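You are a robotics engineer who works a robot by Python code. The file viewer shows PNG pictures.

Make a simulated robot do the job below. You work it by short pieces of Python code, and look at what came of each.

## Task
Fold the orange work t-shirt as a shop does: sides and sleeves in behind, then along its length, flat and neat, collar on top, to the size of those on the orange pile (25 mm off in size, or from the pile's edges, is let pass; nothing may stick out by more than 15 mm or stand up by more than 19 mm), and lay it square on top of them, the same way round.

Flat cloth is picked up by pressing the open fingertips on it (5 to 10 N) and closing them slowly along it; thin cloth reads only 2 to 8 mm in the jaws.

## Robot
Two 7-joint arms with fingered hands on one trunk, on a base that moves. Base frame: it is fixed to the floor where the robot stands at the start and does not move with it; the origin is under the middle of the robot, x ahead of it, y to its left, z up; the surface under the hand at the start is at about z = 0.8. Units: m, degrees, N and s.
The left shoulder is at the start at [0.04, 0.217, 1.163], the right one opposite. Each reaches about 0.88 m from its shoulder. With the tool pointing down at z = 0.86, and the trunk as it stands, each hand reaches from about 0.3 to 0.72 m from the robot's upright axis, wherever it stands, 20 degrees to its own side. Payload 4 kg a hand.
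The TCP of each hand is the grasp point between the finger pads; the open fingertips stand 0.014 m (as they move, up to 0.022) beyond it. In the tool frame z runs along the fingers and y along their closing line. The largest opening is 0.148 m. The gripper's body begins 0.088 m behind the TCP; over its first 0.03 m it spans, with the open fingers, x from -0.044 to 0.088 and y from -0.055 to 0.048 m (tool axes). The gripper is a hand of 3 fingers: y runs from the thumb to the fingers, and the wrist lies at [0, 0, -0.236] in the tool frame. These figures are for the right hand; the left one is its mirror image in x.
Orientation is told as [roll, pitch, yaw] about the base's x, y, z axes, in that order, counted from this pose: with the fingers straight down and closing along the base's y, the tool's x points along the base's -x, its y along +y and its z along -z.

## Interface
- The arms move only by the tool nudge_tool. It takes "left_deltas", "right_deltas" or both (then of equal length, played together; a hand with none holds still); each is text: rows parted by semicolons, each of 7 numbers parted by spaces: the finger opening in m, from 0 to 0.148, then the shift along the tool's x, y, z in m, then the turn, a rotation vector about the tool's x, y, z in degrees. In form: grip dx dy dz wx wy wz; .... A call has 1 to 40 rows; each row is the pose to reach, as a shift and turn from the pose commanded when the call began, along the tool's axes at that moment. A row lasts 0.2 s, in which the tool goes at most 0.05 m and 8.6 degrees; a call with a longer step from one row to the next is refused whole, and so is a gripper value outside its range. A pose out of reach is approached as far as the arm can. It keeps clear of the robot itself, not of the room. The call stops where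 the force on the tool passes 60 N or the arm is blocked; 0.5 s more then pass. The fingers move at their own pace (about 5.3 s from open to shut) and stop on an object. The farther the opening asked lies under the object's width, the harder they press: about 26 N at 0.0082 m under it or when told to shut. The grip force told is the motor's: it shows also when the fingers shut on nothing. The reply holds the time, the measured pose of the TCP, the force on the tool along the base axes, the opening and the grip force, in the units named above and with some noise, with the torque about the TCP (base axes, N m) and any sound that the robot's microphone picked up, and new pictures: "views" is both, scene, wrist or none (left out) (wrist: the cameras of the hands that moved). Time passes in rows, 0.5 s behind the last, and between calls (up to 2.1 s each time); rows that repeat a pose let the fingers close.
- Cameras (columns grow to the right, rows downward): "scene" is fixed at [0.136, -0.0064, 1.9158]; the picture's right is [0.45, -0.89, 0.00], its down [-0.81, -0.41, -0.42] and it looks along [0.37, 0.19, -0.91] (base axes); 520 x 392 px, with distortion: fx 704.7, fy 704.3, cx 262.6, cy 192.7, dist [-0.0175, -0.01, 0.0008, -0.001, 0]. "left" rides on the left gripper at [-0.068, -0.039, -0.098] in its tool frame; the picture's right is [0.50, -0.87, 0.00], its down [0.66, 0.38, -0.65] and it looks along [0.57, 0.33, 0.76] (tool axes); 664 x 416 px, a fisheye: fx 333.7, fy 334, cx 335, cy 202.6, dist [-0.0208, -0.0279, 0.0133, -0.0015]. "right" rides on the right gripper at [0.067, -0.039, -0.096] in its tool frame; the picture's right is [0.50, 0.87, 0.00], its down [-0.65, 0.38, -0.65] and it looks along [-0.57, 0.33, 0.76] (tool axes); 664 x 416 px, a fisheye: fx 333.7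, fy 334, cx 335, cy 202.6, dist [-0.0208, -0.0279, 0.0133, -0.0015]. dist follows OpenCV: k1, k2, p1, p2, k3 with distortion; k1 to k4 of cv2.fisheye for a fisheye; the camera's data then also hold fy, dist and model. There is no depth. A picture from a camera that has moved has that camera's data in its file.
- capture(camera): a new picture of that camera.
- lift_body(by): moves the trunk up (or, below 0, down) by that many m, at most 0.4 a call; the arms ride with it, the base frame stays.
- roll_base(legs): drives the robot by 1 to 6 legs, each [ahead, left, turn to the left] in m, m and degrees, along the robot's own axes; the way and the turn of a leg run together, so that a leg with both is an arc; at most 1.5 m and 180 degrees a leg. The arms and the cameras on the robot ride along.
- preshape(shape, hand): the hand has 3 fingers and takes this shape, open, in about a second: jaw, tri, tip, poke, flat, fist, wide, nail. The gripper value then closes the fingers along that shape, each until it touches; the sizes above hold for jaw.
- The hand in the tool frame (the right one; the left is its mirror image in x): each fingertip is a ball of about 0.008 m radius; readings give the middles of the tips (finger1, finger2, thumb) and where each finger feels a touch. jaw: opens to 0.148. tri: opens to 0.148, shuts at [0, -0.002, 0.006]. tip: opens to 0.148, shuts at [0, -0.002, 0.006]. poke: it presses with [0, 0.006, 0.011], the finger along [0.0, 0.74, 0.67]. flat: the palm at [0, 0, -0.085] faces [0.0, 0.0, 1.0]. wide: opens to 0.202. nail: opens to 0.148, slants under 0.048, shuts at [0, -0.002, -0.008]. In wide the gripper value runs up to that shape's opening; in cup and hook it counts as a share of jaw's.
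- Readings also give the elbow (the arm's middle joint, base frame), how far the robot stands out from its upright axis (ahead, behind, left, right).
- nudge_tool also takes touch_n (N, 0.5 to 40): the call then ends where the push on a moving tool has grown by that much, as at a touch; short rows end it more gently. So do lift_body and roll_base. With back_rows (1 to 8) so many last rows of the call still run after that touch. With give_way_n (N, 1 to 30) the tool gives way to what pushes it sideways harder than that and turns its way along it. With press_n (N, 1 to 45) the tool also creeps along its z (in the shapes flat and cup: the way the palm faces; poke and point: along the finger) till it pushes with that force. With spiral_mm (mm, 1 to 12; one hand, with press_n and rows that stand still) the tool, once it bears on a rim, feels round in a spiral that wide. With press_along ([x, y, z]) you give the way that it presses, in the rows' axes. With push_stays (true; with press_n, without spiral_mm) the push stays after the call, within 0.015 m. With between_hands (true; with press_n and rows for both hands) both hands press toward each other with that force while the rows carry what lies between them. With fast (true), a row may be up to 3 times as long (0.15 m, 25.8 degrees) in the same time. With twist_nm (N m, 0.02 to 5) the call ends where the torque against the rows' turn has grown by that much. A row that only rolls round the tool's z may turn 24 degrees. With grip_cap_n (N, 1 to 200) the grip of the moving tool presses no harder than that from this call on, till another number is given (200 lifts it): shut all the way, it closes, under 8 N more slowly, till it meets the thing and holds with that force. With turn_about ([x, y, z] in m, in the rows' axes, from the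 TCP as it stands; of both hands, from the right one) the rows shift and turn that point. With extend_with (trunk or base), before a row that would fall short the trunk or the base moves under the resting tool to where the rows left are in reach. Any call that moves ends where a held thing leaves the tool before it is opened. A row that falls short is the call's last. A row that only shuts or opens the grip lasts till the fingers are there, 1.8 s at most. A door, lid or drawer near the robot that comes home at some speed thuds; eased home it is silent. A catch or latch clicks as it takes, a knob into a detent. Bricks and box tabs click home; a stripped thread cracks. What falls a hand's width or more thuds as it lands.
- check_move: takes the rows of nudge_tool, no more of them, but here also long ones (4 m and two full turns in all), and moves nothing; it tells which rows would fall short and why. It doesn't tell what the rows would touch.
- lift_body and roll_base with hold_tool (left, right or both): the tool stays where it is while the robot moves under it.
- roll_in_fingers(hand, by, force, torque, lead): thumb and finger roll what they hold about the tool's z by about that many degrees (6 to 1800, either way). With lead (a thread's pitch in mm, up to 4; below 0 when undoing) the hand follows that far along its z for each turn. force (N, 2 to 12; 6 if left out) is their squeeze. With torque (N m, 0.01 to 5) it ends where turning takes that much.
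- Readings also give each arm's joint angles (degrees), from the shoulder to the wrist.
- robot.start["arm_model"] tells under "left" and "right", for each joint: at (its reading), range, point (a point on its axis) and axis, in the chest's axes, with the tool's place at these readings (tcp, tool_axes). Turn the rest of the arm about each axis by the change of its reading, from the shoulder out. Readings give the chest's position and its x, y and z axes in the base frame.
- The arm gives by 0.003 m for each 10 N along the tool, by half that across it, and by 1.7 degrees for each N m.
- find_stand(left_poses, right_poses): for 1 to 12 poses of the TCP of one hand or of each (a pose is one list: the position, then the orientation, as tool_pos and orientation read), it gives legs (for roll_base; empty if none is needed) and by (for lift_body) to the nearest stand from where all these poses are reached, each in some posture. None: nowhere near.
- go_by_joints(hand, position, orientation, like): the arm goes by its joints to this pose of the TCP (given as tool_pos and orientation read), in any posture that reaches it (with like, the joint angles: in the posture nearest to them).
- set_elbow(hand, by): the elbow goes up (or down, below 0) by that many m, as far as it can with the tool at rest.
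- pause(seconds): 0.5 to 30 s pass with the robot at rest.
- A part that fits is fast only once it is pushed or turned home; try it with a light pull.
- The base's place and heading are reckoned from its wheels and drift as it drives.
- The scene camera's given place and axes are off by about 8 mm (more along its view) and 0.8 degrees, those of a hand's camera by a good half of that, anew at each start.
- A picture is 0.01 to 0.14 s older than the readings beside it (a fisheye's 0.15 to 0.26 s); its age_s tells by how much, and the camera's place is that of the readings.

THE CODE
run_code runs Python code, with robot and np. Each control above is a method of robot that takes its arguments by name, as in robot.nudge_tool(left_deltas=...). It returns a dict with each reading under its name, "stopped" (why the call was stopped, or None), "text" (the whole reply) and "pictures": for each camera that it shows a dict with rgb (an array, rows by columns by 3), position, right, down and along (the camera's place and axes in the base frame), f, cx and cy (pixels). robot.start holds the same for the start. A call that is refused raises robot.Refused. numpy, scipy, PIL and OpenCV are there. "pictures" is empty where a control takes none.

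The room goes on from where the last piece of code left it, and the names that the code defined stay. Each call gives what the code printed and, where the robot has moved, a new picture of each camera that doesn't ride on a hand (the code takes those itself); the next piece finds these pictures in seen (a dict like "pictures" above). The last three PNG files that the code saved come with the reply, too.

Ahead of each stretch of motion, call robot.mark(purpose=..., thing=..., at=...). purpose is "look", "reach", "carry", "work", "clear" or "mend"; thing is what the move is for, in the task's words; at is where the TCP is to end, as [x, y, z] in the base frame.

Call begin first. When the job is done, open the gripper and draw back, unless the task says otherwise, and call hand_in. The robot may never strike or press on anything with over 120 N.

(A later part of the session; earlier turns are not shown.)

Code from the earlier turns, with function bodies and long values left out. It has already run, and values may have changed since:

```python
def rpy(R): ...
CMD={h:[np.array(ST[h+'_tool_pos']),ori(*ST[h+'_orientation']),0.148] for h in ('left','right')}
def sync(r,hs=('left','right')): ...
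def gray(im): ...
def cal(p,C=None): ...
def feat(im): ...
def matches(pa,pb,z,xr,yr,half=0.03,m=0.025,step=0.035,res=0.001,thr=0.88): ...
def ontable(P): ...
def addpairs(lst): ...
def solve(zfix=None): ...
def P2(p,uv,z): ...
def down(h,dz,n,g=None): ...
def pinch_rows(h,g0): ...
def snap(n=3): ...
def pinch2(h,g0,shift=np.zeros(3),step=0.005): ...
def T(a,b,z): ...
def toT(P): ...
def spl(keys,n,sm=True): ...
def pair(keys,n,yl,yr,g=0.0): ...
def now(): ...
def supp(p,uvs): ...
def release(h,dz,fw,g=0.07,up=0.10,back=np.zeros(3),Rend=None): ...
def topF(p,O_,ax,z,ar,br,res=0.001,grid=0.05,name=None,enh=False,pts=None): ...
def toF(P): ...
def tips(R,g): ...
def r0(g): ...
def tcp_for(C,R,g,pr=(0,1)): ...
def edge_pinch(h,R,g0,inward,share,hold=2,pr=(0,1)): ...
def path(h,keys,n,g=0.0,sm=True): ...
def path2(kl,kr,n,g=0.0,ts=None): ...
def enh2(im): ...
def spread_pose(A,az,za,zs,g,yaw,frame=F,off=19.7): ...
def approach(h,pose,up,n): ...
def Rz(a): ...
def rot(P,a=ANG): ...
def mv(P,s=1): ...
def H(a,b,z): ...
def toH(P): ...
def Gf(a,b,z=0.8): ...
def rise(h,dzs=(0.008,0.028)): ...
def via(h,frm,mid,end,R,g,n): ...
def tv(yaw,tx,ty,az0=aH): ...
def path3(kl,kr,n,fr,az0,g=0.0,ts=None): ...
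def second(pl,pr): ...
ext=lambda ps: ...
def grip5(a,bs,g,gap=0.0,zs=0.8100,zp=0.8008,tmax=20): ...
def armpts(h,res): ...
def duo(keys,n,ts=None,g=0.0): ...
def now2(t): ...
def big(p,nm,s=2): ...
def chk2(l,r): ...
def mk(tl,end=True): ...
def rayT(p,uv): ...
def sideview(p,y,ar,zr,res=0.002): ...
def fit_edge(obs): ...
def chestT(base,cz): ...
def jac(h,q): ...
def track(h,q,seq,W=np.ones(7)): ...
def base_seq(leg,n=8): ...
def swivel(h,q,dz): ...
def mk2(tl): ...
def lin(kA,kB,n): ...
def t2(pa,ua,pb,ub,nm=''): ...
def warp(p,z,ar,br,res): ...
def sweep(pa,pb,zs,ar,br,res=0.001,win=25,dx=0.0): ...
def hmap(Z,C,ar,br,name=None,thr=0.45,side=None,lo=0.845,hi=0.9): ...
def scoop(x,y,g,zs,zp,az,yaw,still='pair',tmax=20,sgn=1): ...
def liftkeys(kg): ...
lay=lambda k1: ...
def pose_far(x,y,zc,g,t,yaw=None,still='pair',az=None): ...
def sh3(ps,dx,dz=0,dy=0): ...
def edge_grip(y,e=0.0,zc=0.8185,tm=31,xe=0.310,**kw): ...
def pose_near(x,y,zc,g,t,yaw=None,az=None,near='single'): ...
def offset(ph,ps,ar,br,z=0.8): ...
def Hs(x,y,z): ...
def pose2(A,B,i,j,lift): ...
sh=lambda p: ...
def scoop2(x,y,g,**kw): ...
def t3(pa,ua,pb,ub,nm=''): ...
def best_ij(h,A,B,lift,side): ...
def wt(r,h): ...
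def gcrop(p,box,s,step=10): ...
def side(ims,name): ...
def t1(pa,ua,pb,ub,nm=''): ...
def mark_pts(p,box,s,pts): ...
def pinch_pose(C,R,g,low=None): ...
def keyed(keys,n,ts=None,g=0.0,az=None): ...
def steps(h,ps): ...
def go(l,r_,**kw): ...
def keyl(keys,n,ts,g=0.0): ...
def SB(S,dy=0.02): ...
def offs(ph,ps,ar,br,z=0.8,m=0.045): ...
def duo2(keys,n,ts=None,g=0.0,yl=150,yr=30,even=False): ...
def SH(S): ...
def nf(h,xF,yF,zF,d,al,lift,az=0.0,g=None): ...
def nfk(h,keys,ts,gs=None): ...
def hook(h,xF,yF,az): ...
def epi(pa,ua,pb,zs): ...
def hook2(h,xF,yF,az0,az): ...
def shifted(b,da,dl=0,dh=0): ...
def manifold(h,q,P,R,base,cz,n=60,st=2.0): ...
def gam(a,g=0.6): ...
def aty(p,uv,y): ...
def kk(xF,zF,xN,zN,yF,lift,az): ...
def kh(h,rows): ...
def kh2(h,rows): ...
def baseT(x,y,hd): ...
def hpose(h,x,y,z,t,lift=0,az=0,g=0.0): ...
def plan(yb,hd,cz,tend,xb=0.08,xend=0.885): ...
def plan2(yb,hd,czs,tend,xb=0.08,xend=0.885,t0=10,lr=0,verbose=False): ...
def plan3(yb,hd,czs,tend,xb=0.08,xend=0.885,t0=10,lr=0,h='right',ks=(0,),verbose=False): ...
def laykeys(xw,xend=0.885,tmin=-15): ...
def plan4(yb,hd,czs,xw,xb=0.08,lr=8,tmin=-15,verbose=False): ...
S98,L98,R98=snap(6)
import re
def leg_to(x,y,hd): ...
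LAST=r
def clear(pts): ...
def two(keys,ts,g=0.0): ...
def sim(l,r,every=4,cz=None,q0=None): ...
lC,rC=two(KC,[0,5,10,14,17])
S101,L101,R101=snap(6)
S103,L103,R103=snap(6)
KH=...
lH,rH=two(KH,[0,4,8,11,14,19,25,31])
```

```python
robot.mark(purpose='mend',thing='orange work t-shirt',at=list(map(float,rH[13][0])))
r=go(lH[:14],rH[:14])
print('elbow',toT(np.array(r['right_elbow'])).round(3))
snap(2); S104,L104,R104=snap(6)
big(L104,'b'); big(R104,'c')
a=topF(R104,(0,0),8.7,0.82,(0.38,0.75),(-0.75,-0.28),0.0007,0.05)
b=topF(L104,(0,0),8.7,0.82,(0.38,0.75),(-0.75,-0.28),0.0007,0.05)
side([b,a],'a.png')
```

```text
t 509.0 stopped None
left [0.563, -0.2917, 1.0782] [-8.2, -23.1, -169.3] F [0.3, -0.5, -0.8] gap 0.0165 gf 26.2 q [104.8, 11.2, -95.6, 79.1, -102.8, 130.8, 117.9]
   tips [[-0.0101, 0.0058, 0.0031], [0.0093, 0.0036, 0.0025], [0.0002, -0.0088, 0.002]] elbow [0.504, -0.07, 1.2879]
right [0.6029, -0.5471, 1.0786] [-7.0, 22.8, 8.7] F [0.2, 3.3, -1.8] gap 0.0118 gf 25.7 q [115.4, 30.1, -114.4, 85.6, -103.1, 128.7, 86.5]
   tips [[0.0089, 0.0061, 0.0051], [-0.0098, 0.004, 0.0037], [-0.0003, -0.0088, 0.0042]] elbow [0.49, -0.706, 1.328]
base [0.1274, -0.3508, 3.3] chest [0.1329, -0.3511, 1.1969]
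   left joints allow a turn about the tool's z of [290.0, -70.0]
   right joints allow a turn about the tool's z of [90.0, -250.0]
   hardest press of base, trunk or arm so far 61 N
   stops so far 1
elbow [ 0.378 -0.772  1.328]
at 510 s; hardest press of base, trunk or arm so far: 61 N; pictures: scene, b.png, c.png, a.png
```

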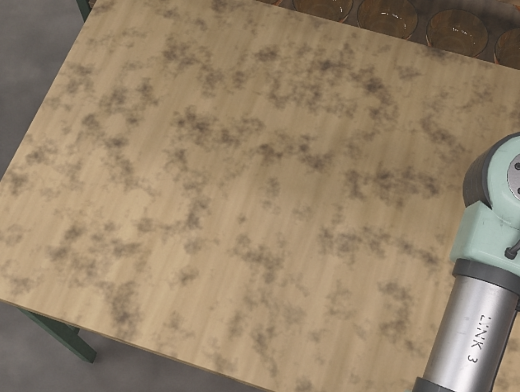

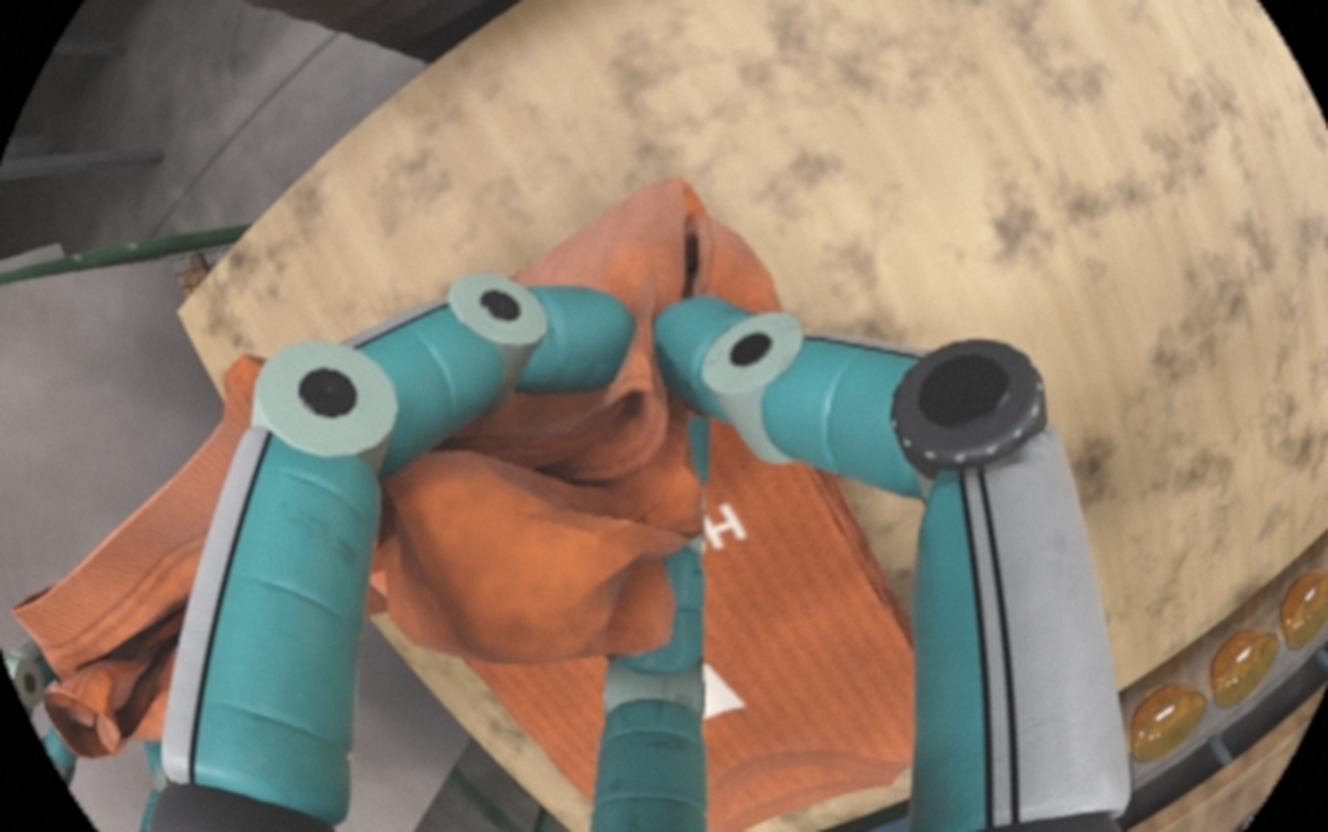

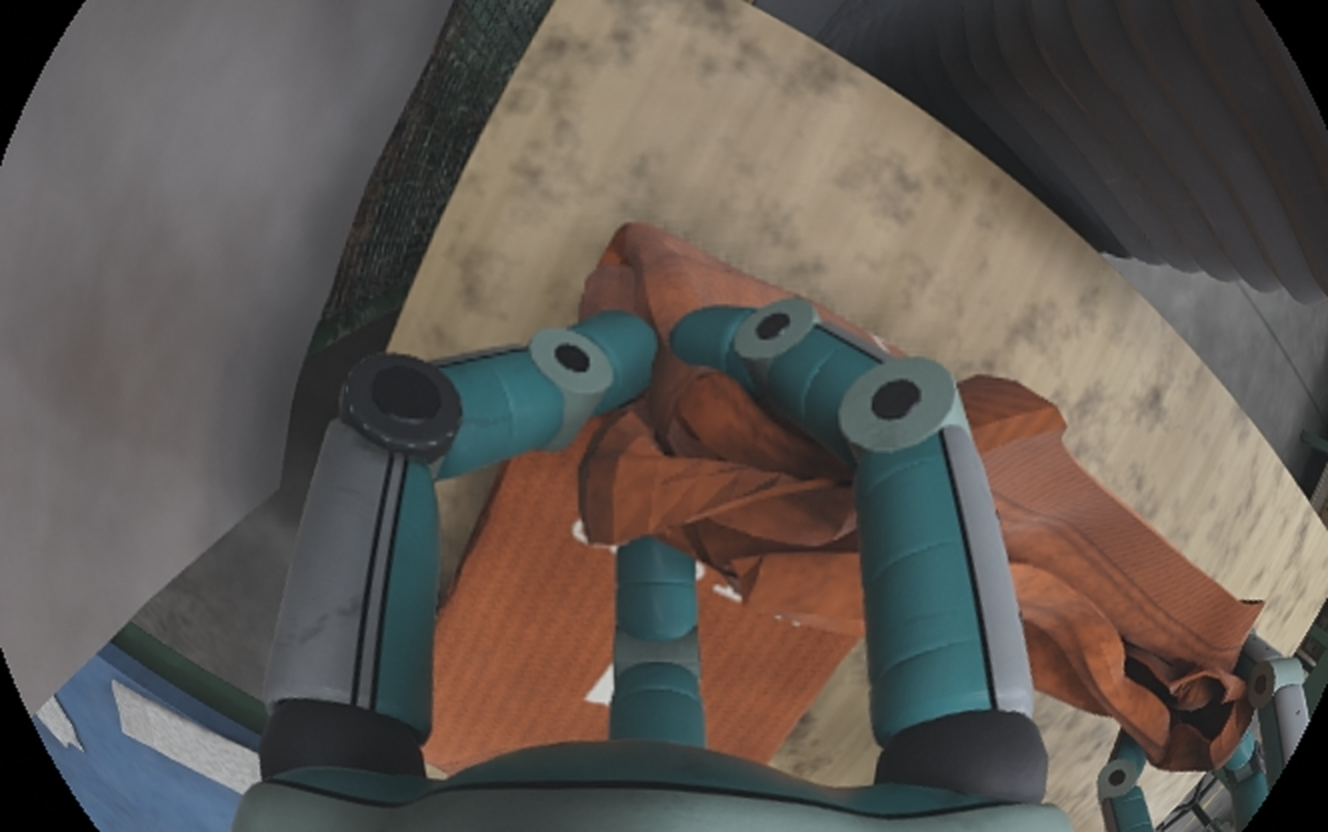

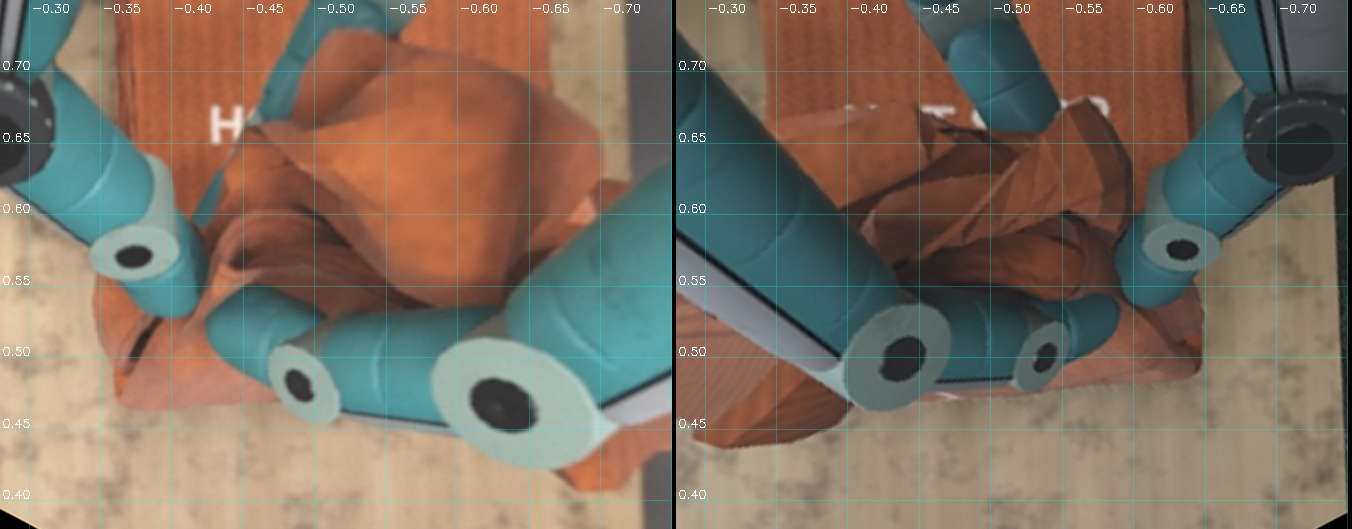

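```python
robot.mark(purpose='carry',thing='orange work t-shirt',at=list(map(float,rC[-1][0])))
r=go(lH[14:],rH[14:])
print('elbow',toT(np.array(r['right_elbow'])).round(3))
snap(2); S105,L105,R105=snap(6)
big(L105,'b'); big(R105,'c')
a=topF(R105,(0,0),8.7,0.852,(0.48,0.80),(-0.72,-0.3),0.0006,0.05)
b=topF(L105,(0,0),8.7,0.852,(0.48,0.80),(-0.72,-0.3),0.0006,0.05)
side([b,a],'a.png')
```

```text
t 514.2 stopped None
left [0.7436, -0.2627, 1.0547] [-8.2, 0.0, -168.2] F [-0.3, 0.3, -1.3] gap 0.0165 gf 26.3 q [104.7, 0.0, -105.7, 44.8, -113.7, 118.0, 101.2]
   tips [[-0.0101, 0.0058, 0.0031], [0.0089, 0.0021, 0.0023], [0.0002, -0.0088, 0.002]] elbow [0.51, -0.14, 1.283]
right [0.7902, -0.5157, 1.0557] [-7.1, 0.0, 10.4] F [-0.8, 0.3, -1.4] gap 0.0118 gf 26.0 q [106.8, 15.5, -111.7, 48.9, -109.2, 110.5, 77.0]
   tips [[0.0082, 0.0059, 0.0044], [-0.0098, 0.004, 0.0037], [-0.0003, -0.0088, 0.0042]] elbow [0.53, -0.615, 1.291]
base [0.1274, -0.3508, 3.3] chest [0.1334, -0.351, 1.1969]
   left joints allow a turn about the tool's z of [270.0, -80.0]
   right joints allow a turn about the tool's z of [100.0, -250.0]
   hardest press of base, trunk or arm so far 61 N
   stops so far 1
elbow [ 0.431 -0.688  1.291]
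at 515 s; hardest press of base, trunk or arm so far: 61 N; pictures: scene, b.png, c.png, a.png
```

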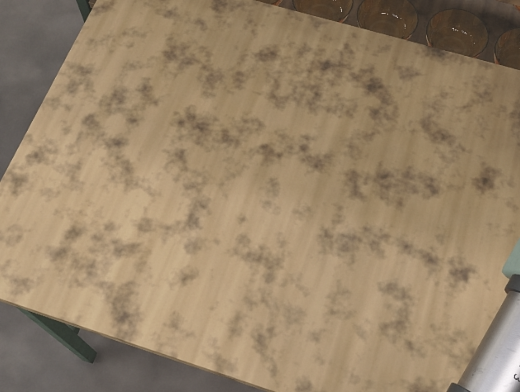

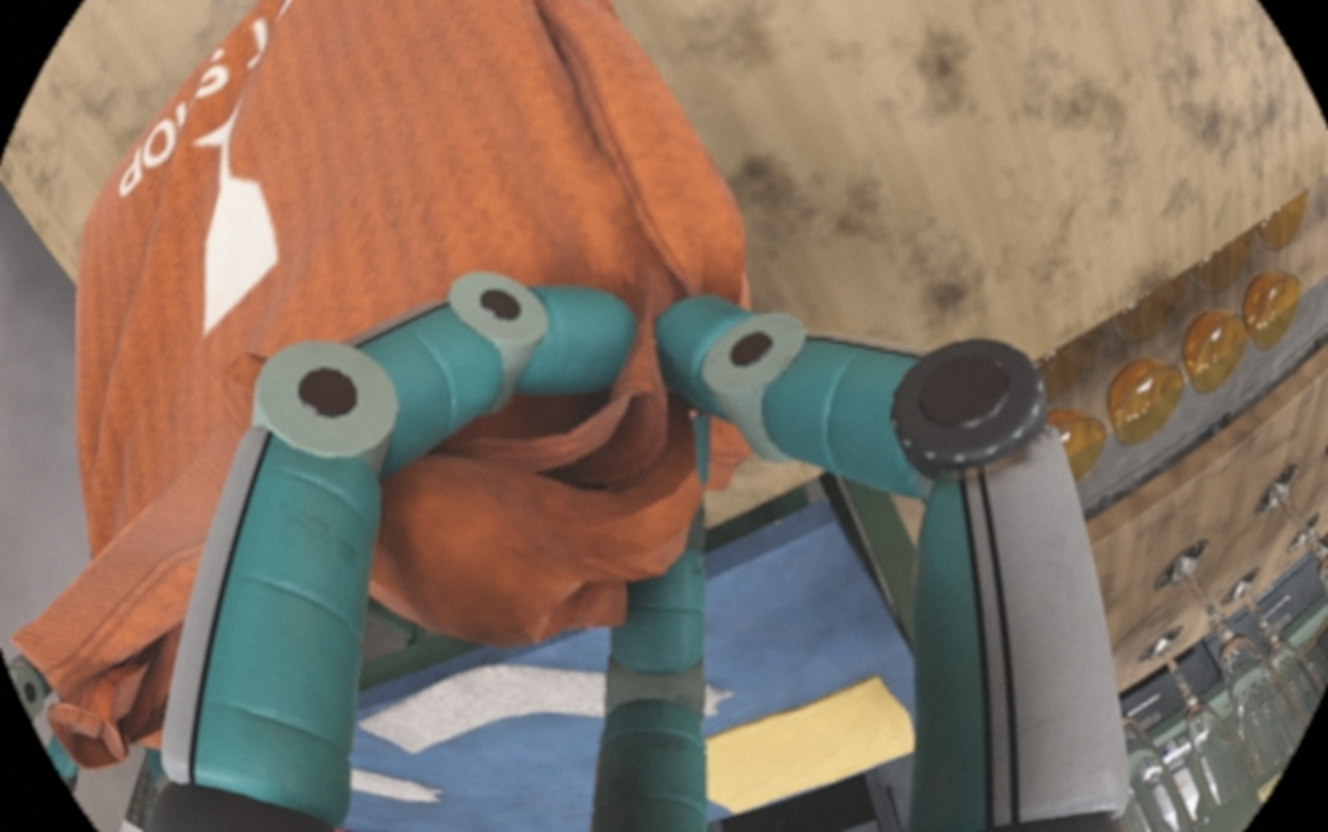

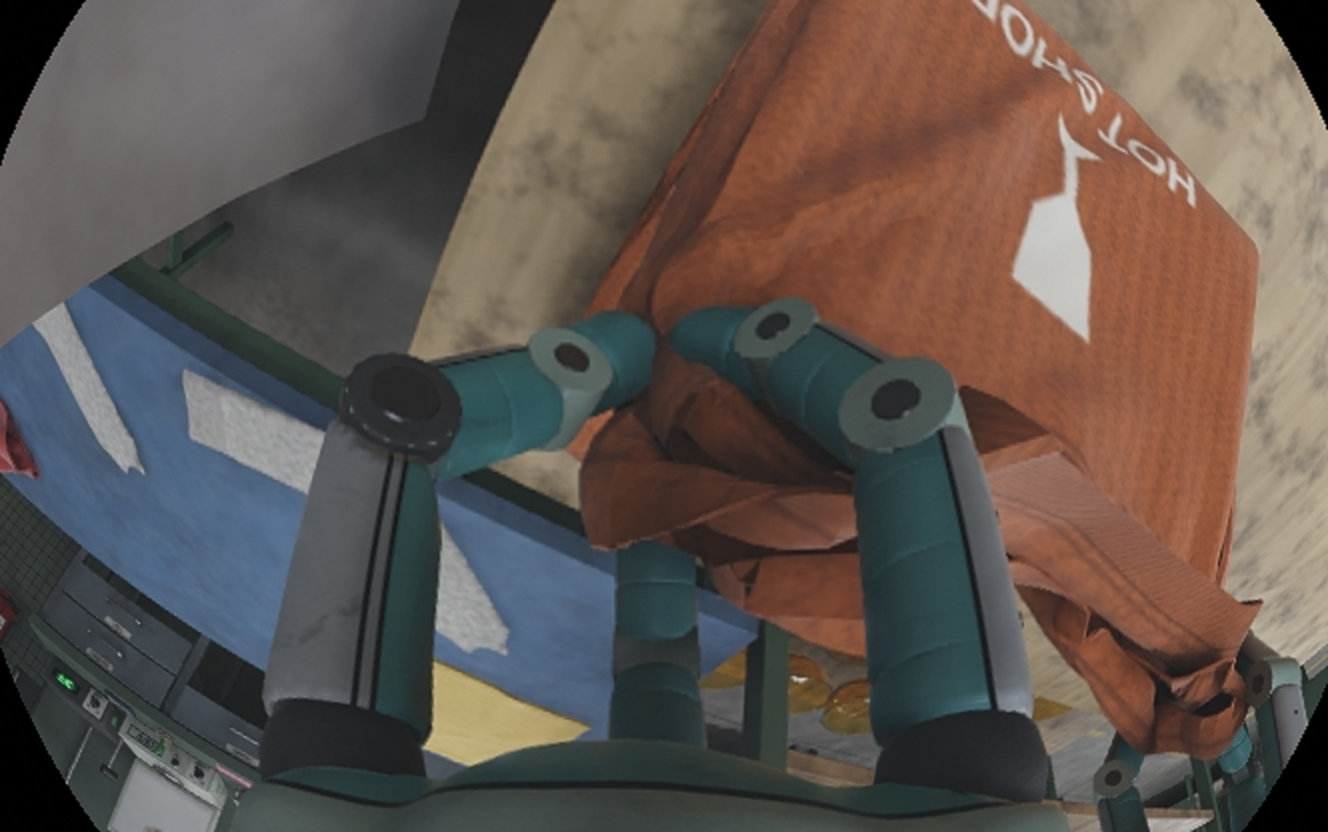

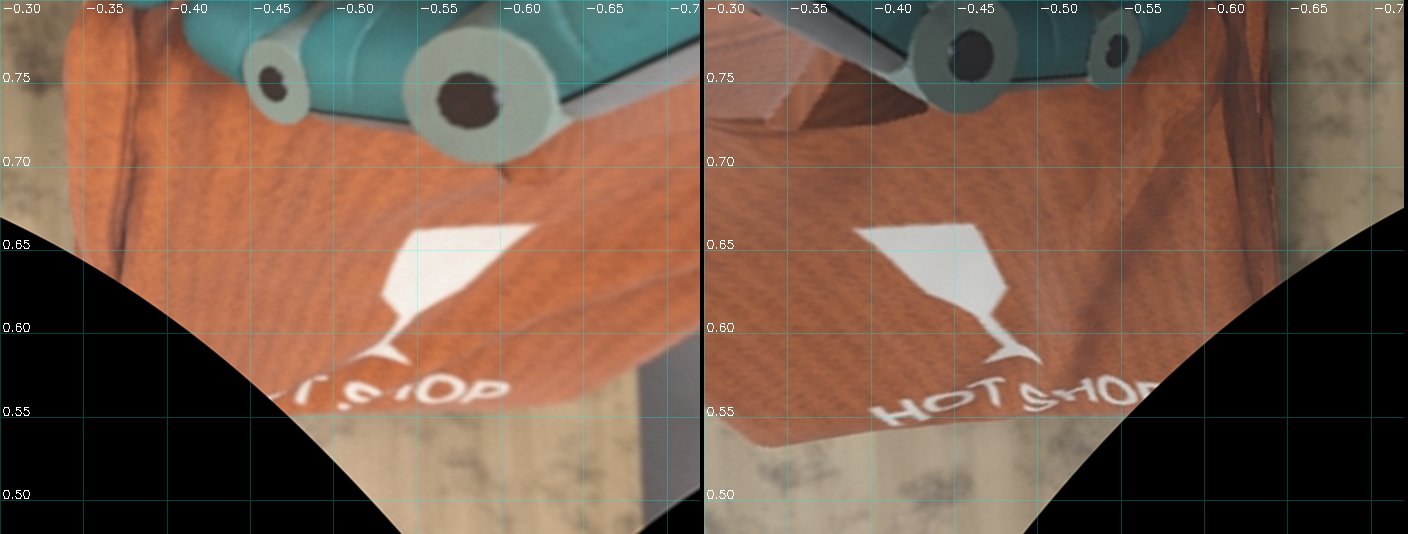

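```python
print(toT(cal(L105)['position']).round(3),toT(cal(R105)['position']).round(3))
t2(L105,(155,145),R105,(1017,30),'O of SHOP'); t2(L105,(213,80),R105,(1083,92),'S'); t2(L105,(262,38),R105,(1115,128),'T')
t2(L105,(195,144),R105,(1060,116),'foot R'); t2(L105,(205,335),R105,(1013,275),'glass top R'); t2(L105,(277,262),R105,(1088,342),'glass top L')
print('left heel corner',[toT(P2(R105,(1258,250),z)).round(3).tolist() for z in (0.84,0.86,0.88)])
print('right heel corner',[toT(P2(L105,(85,220),z)).round(3).tolist() for z in (0.84,0.86,0.88)])
side([gam(gcrop(L103,(180,170,380,350),4),0.8),gam(gcrop(L105,(180,170,380,350),4),0.8)],'a.png')
side([gam(gcrop(R103,(270,170,470,350),4),0.8),gam(gcrop(R105,(270,170,470,350),4),0.8)],'b.png')
side([gam(gcrop(R105,(500,30,664,400),3),0.8),gam(gcrop(L105,(0,30,164,400),3),0.8)],'c.png')
```

```text
[ 0.632 -0.348  1.148] [ 0.627 -0.658  1.164]
O of SHOP [ 0.5692 -0.5533  0.8694] [[-0.1, -0.1], [-0.1, 0.1]]
S [ 0.5676 -0.5076  0.8664] [[-0.4, -0.5], [-0.5, 0.4]]
T [ 0.5674 -0.4784  0.8607] [[-1.0, -1.3], [-1.1, 1.0]]
foot R [ 0.5888 -0.5204  0.8893] [[-0.4, -0.5], [-0.4, 0.4]]
glass top R [ 0.6532 -0.5259  0.9549] [[-0.7, -1.0], [-0.8, 1.0]]
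glass top L [ 0.6513 -0.4785  0.9554] [[-0.6, -0.8], [-0.5, 0.6]]
left heel corner [[0.528, -0.322, 0.84], [0.534, -0.342, 0.86], [0.54, -0.363, 0.88]]
right heel corner [[0.556, -0.652, 0.84], [0.561, -0.632, 0.86], [0.566, -0.613, 0.88]]
at 515 s; hardest press of base, trunk or arm so far: 61 N; pictures: a.png, b.png, c.png
```

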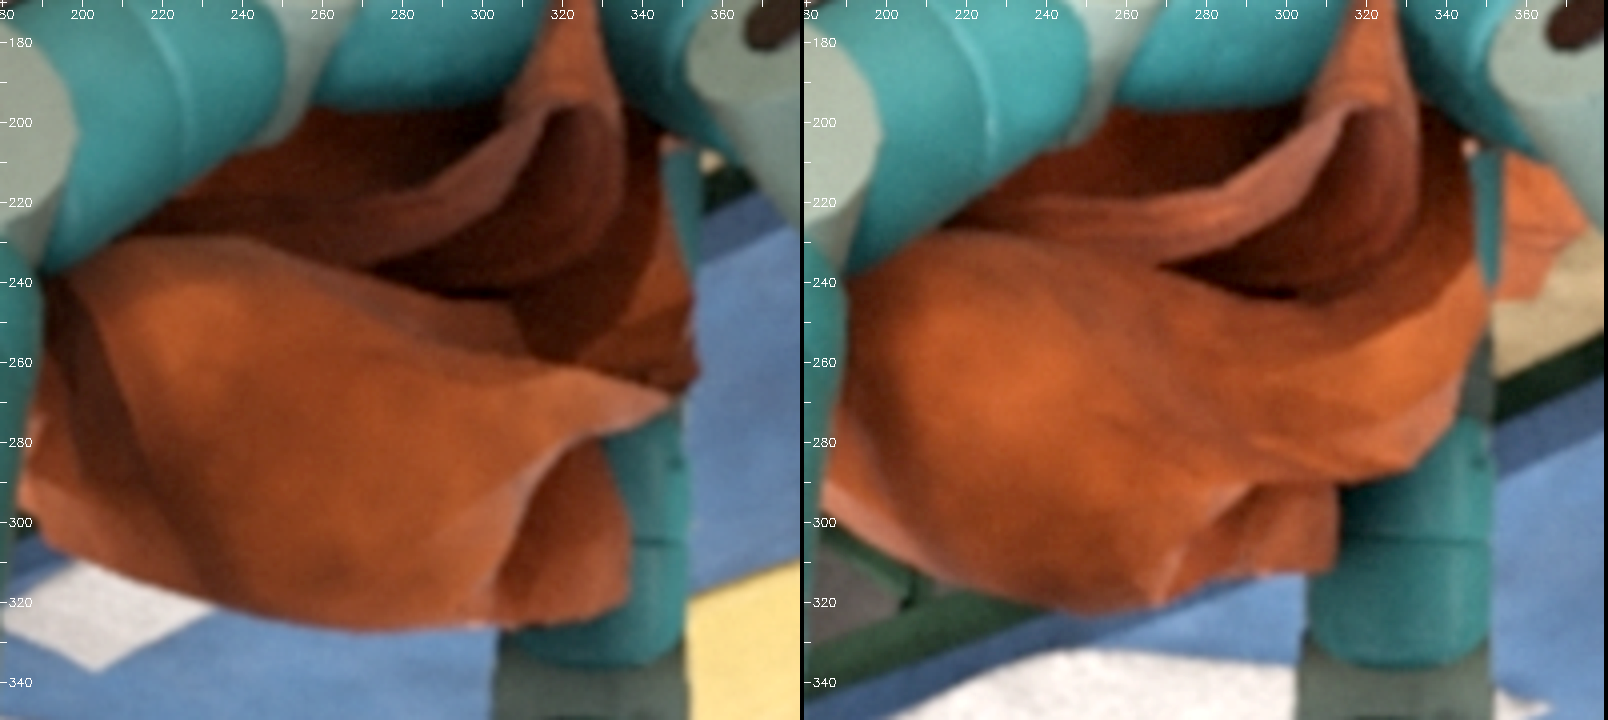

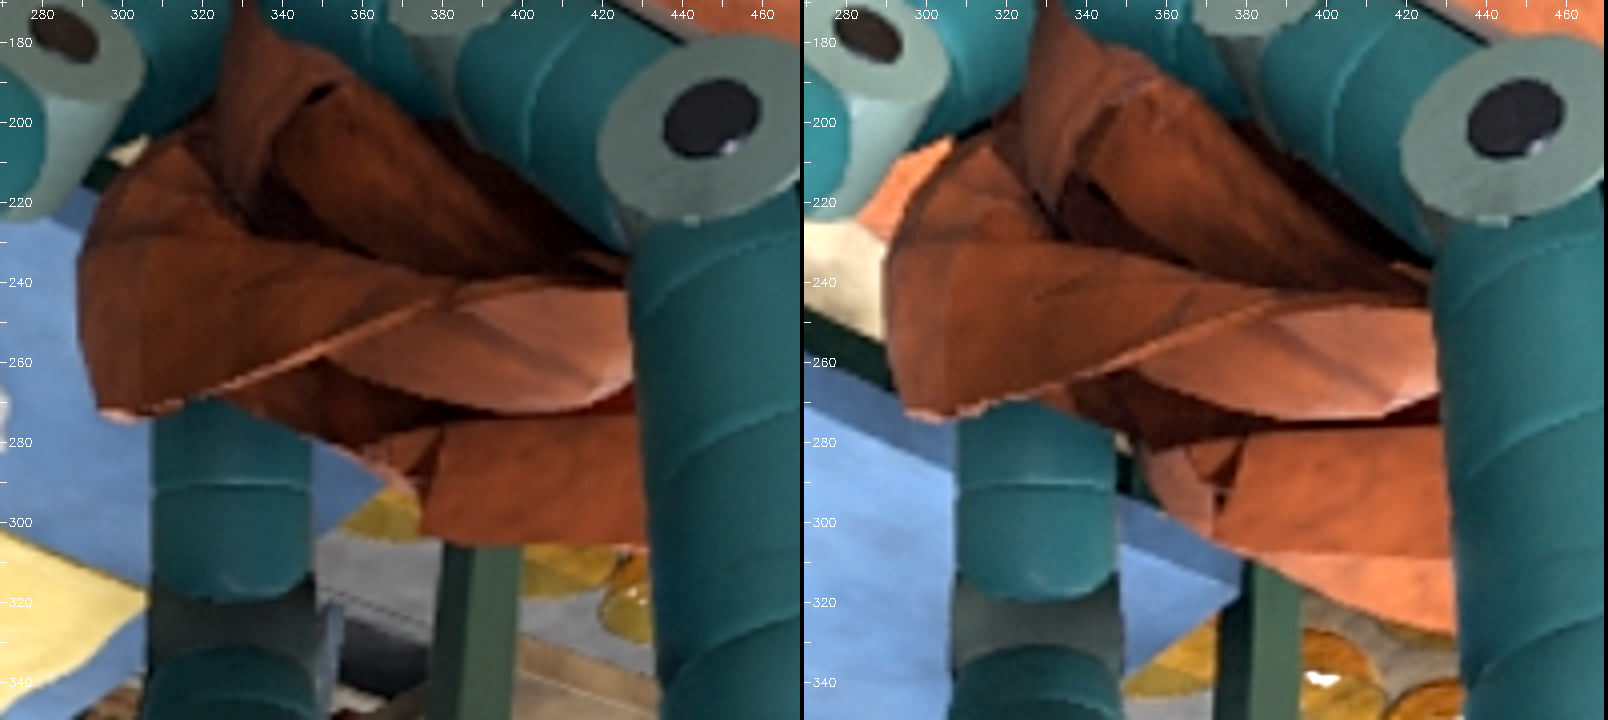

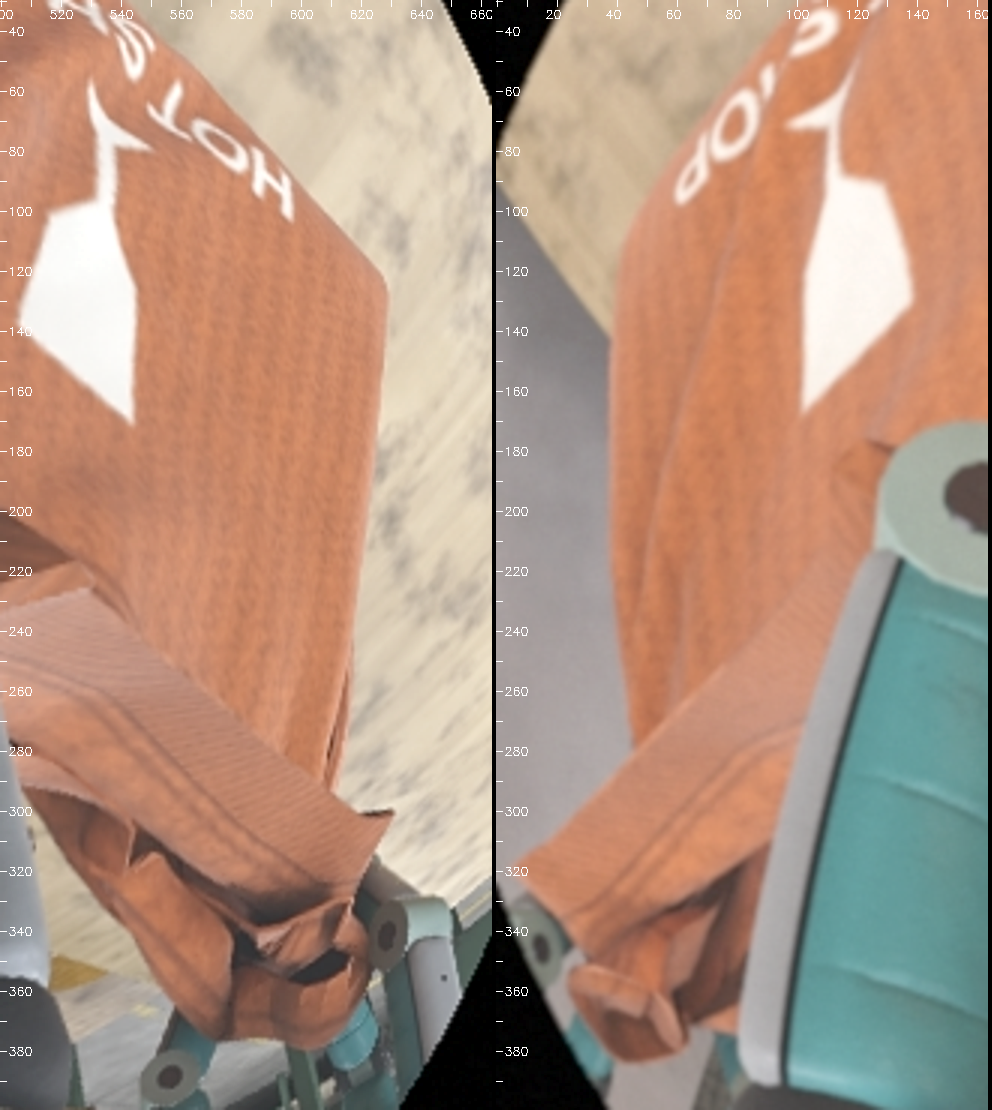

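```python
K1=[[0.70,-0.502,1.05,1.5,0.249,0,8,7],[0.735,-0.506,1.025,1.5,0.248,8,8,7],[0.765,-0.509,0.995,1.5,0.247,15,8,7]]
l1,r1=two(K1,[0,4,8])
K2=[[0.765,-0.509,0.925,1.5,0.247,15,8,7],[0.80,-0.509,0.905,1.6,0.247,22,8,7],[0.835,-0.507,0.894,1.6,0.247,31,8,7],[0.862,-0.504,0.888,1.6,0.246,38,8,7]]
l2,r2=two(K2,[0,5,10,15])
q=sim(l1,r1,2)
pre=[(P-[0,0,0.07],R,g) for P,R,g in (l1[-1],r1[-1])]
sim([pre[0]]+l2,[pre[1]]+r2,2,cz=LAST['chest position'][2]-0.07,q0=q)
up=lambda ps:[(P+[0,0,0.07],R,g) for P,R,g in ps]
print(chk2(l1+up(l2),r1+up(r2)))
```

```text
left j4min 39.0 err 0.0 margin 20.0 j 2 clear 0.41 end [  97.   -3. -105.   39. -121.  100.  111.]
right j4min 46.0 err 0.0 margin 36.0 j 3 clear 0.14 end [  98.   17. -106.   47. -114.   89.   89.]
[0.169, 0.16, 0.152, 0.144]
left j4min 28.0 err 0.0 margin 16.0 j 2 clear 0.406 end [  88.   -7. -106.   28. -133.   74.  127.]
right j4min 39.0 err 0.0 margin 36.0 j 2 clear 0.131 end [  88.   13.  -99.   39. -123.   59.  105.]
[0.131, 0.135, 0.139, 0.141, 0.142, 0.143, 0.146, 0.15]
every row is in reach
at 515 s; hardest press of base, trunk or arm so far: 61 N; pictures: scene
```

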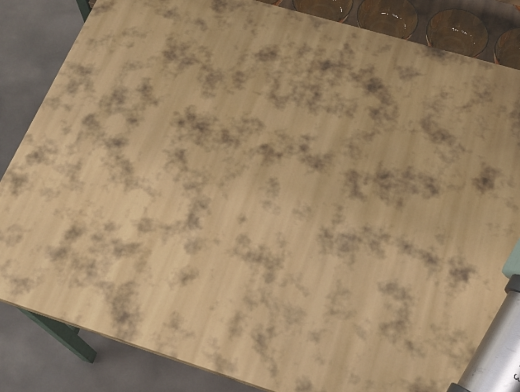

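```python
robot.mark(purpose='carry',thing='orange work t-shirt',at=list(map(float,r2[-1][0])))
r=go(l1,r1,quiet=True); print(r['stopped'],r['left_ft_force'],r['right_ft_force'],r['left_finger_gap'],r['right_finger_gap'],'elbow',toT(np.array(r['right_elbow'])).round(3))
S106,L106,R106=snap(4)
big(L106,'b'); big(R106,'c')
a=topF(R106,(0,0),8.7,0.87,(0.52,0.88),(-0.72,-0.3),0.0006,0.05)
b=topF(L106,(0,0),8.7,0.87,(0.52,0.88),(-0.72,-0.3),0.0006,0.05)
side([b,a],'a.png')
```

```text
None [-0.2, 0.3, -1.3] [-0.3, -0.8, 0.0] 0.0165 0.0118 elbow [ 0.435 -0.702  1.246]
at 517 s; hardest press of base, trunk or arm so far: 61 N; pictures: scene, b.png, c.png, a.png
```

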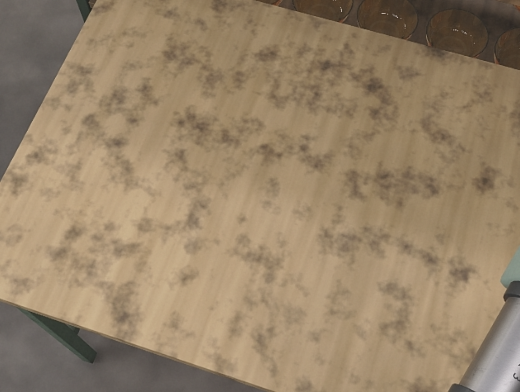

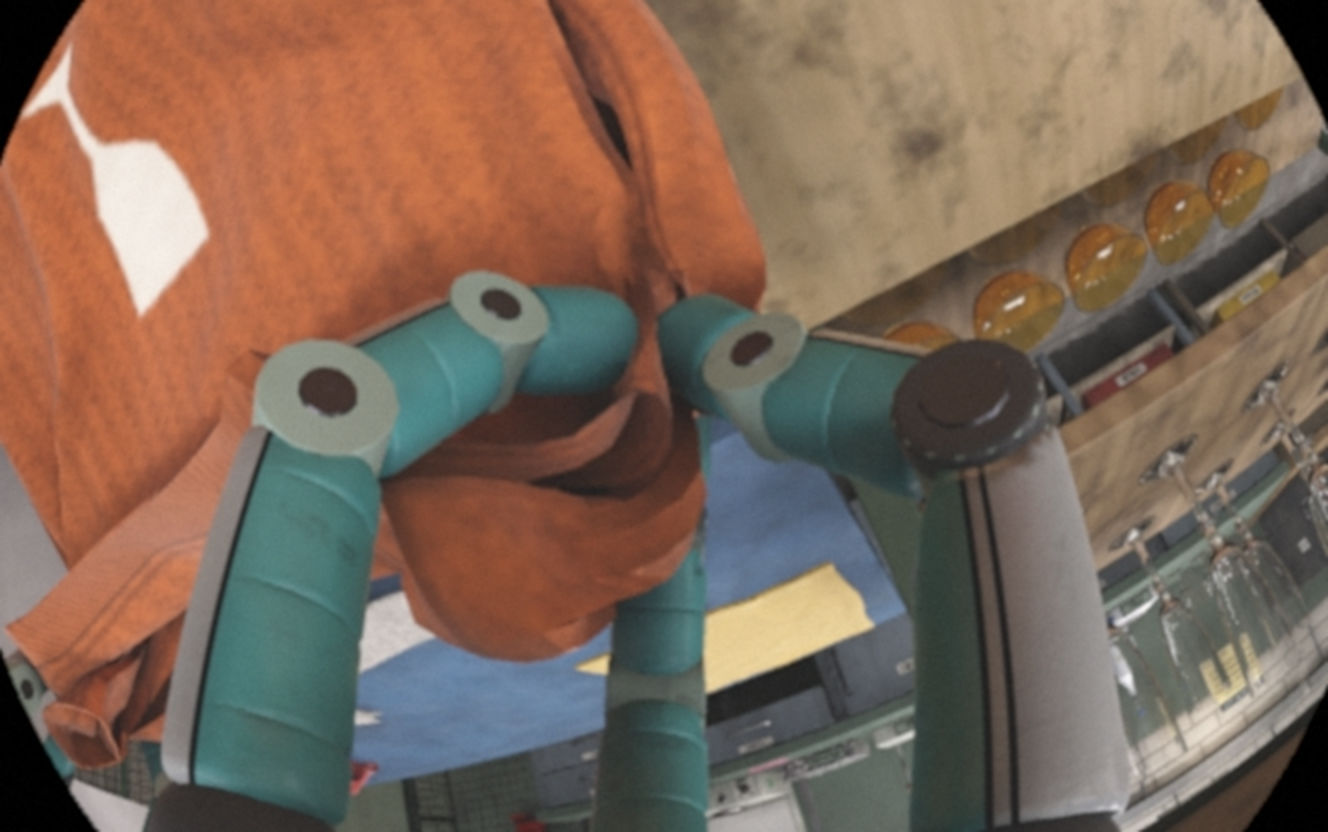

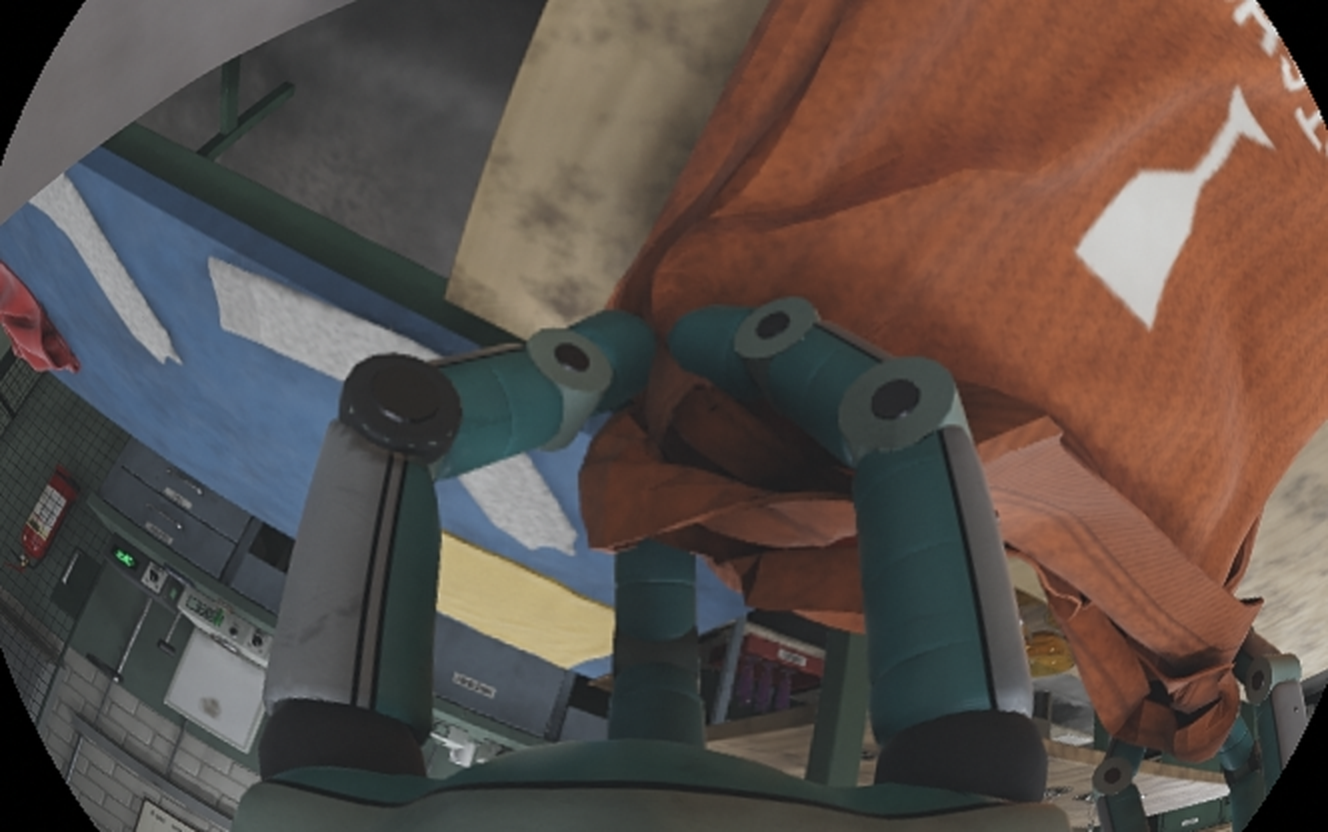

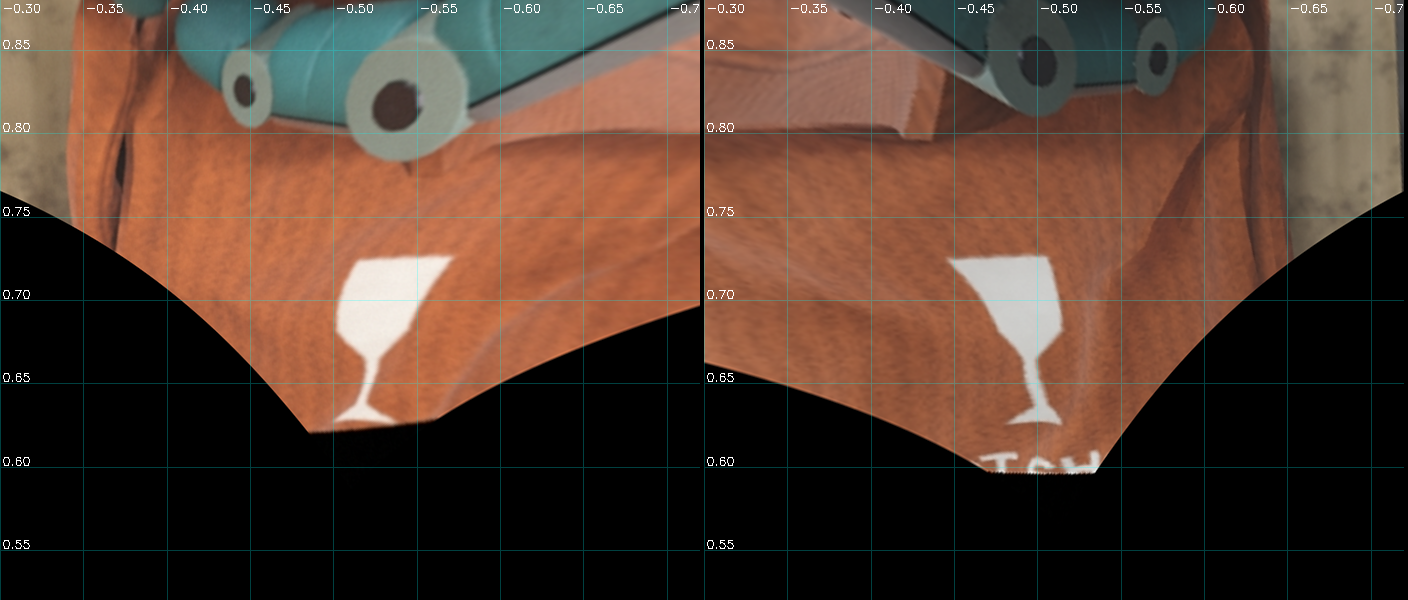

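```python
r=robot.lift_body(by=-0.06); LAST=r; sync(r); print(r['stopped'],r['chest position'],'elbow',toT(np.array(r['right_elbow'])).round(3),[wt(r,h)[0] for h in CMD])
z0=float(np.mean([(wt(r,h)[0][2]+wt(r,h)[1][2])/2 for h in CMD])); print(z0)
K2=[[0.765,-0.509,z0,1.5,0.247,15,8,7],[0.80,-0.508,0.910,1.6,0.247,22,8,7],[0.835,-0.506,0.896,1.6,0.247,31,8,7],[0.864,-0.503,0.889,1.6,0.246,38,8,7]]
l2,r2=two(K2,[0,5,10,15]); sim(l2,r2,2)
if not r['stopped']:
    r=go(l2,r2)
    for h in ('left','right'): print(h,wt(r,h))
S107,L107,R107=snap(6)
big(L107,'b'); big(R107,'c')
```

```text
None [0.1332, -0.351, 1.1367] elbow [ 0.435 -0.702  1.185] [array([ 0.7682, -0.3816,  0.9421]), array([ 0.7595, -0.63  ,  0.936 ])]
0.9389500000000001
left j4min 25.0 err 0.0 margin 15.0 j 2 clear 0.408 end [  87.   -8. -104.   25. -135.   73.  126.]
right j4min 37.0 err 0.0 margin 35.0 j 4 clear 0.133 end [  87.   12.  -98.   37. -124.   58.  105.]
[0.133, 0.137, 0.14, 0.142, 0.143, 0.146, 0.151, 0.158]
t 523.1 stopped None
left [0.9034, -0.2426, 0.8937] [-8.1, 38.0, -168.1] F [-1.3, 1.1, -0.2] gap 0.0165 gf 26.2 q [88.2, -5.9, -104.3, 31.2, -136.4, 74.6, 128.8]
   tips [[-0.0091, 0.0048, 0.0022], [0.0105, 0.0022, 0.003], [0.0002, -0.0083, 0.0036]] elbow [0.517, -0.178, 1.119]
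right [0.9487, -0.4934, 0.8935] [-7.2, -37.9, 10.4] F [-1.4, -2.5, 1.5] gap 0.0118 gf 26.1 q [87.6, 13.9, -98.8, 40.9, -125.2, 59.0, 107.0]
   tips [[0.0084, 0.0045, 0.0035], [-0.0098, 0.004, 0.0037], [-0.0003, -0.0088, 0.0042]] elbow [0.543, -0.602, 1.118]
base [0.1274, -0.3508, 3.3] chest [0.1329, -0.351, 1.1369]
   left joints allow a turn about the tool's z of [300.0, -50.0]
   right joints allow a turn about the tool's z of [70.0, -280.0]
   hardest press of base, trunk or arm so far 61 N
   stops so far 1
left [array([ 0.8667, -0.3776,  0.8976]), array([ 0.8512, -0.3812,  0.8858]), array([ 0.8575, -0.3677,  0.8919])]
right [array([ 0.8589, -0.6273,  0.8852]), array([ 0.8733, -0.6274,  0.8962]), array([ 0.8655, -0.6404,  0.8913])]
at 524 s; hardest press of base, trunk or arm so far: 61 N; pictures: scene, b.png, c.png
```

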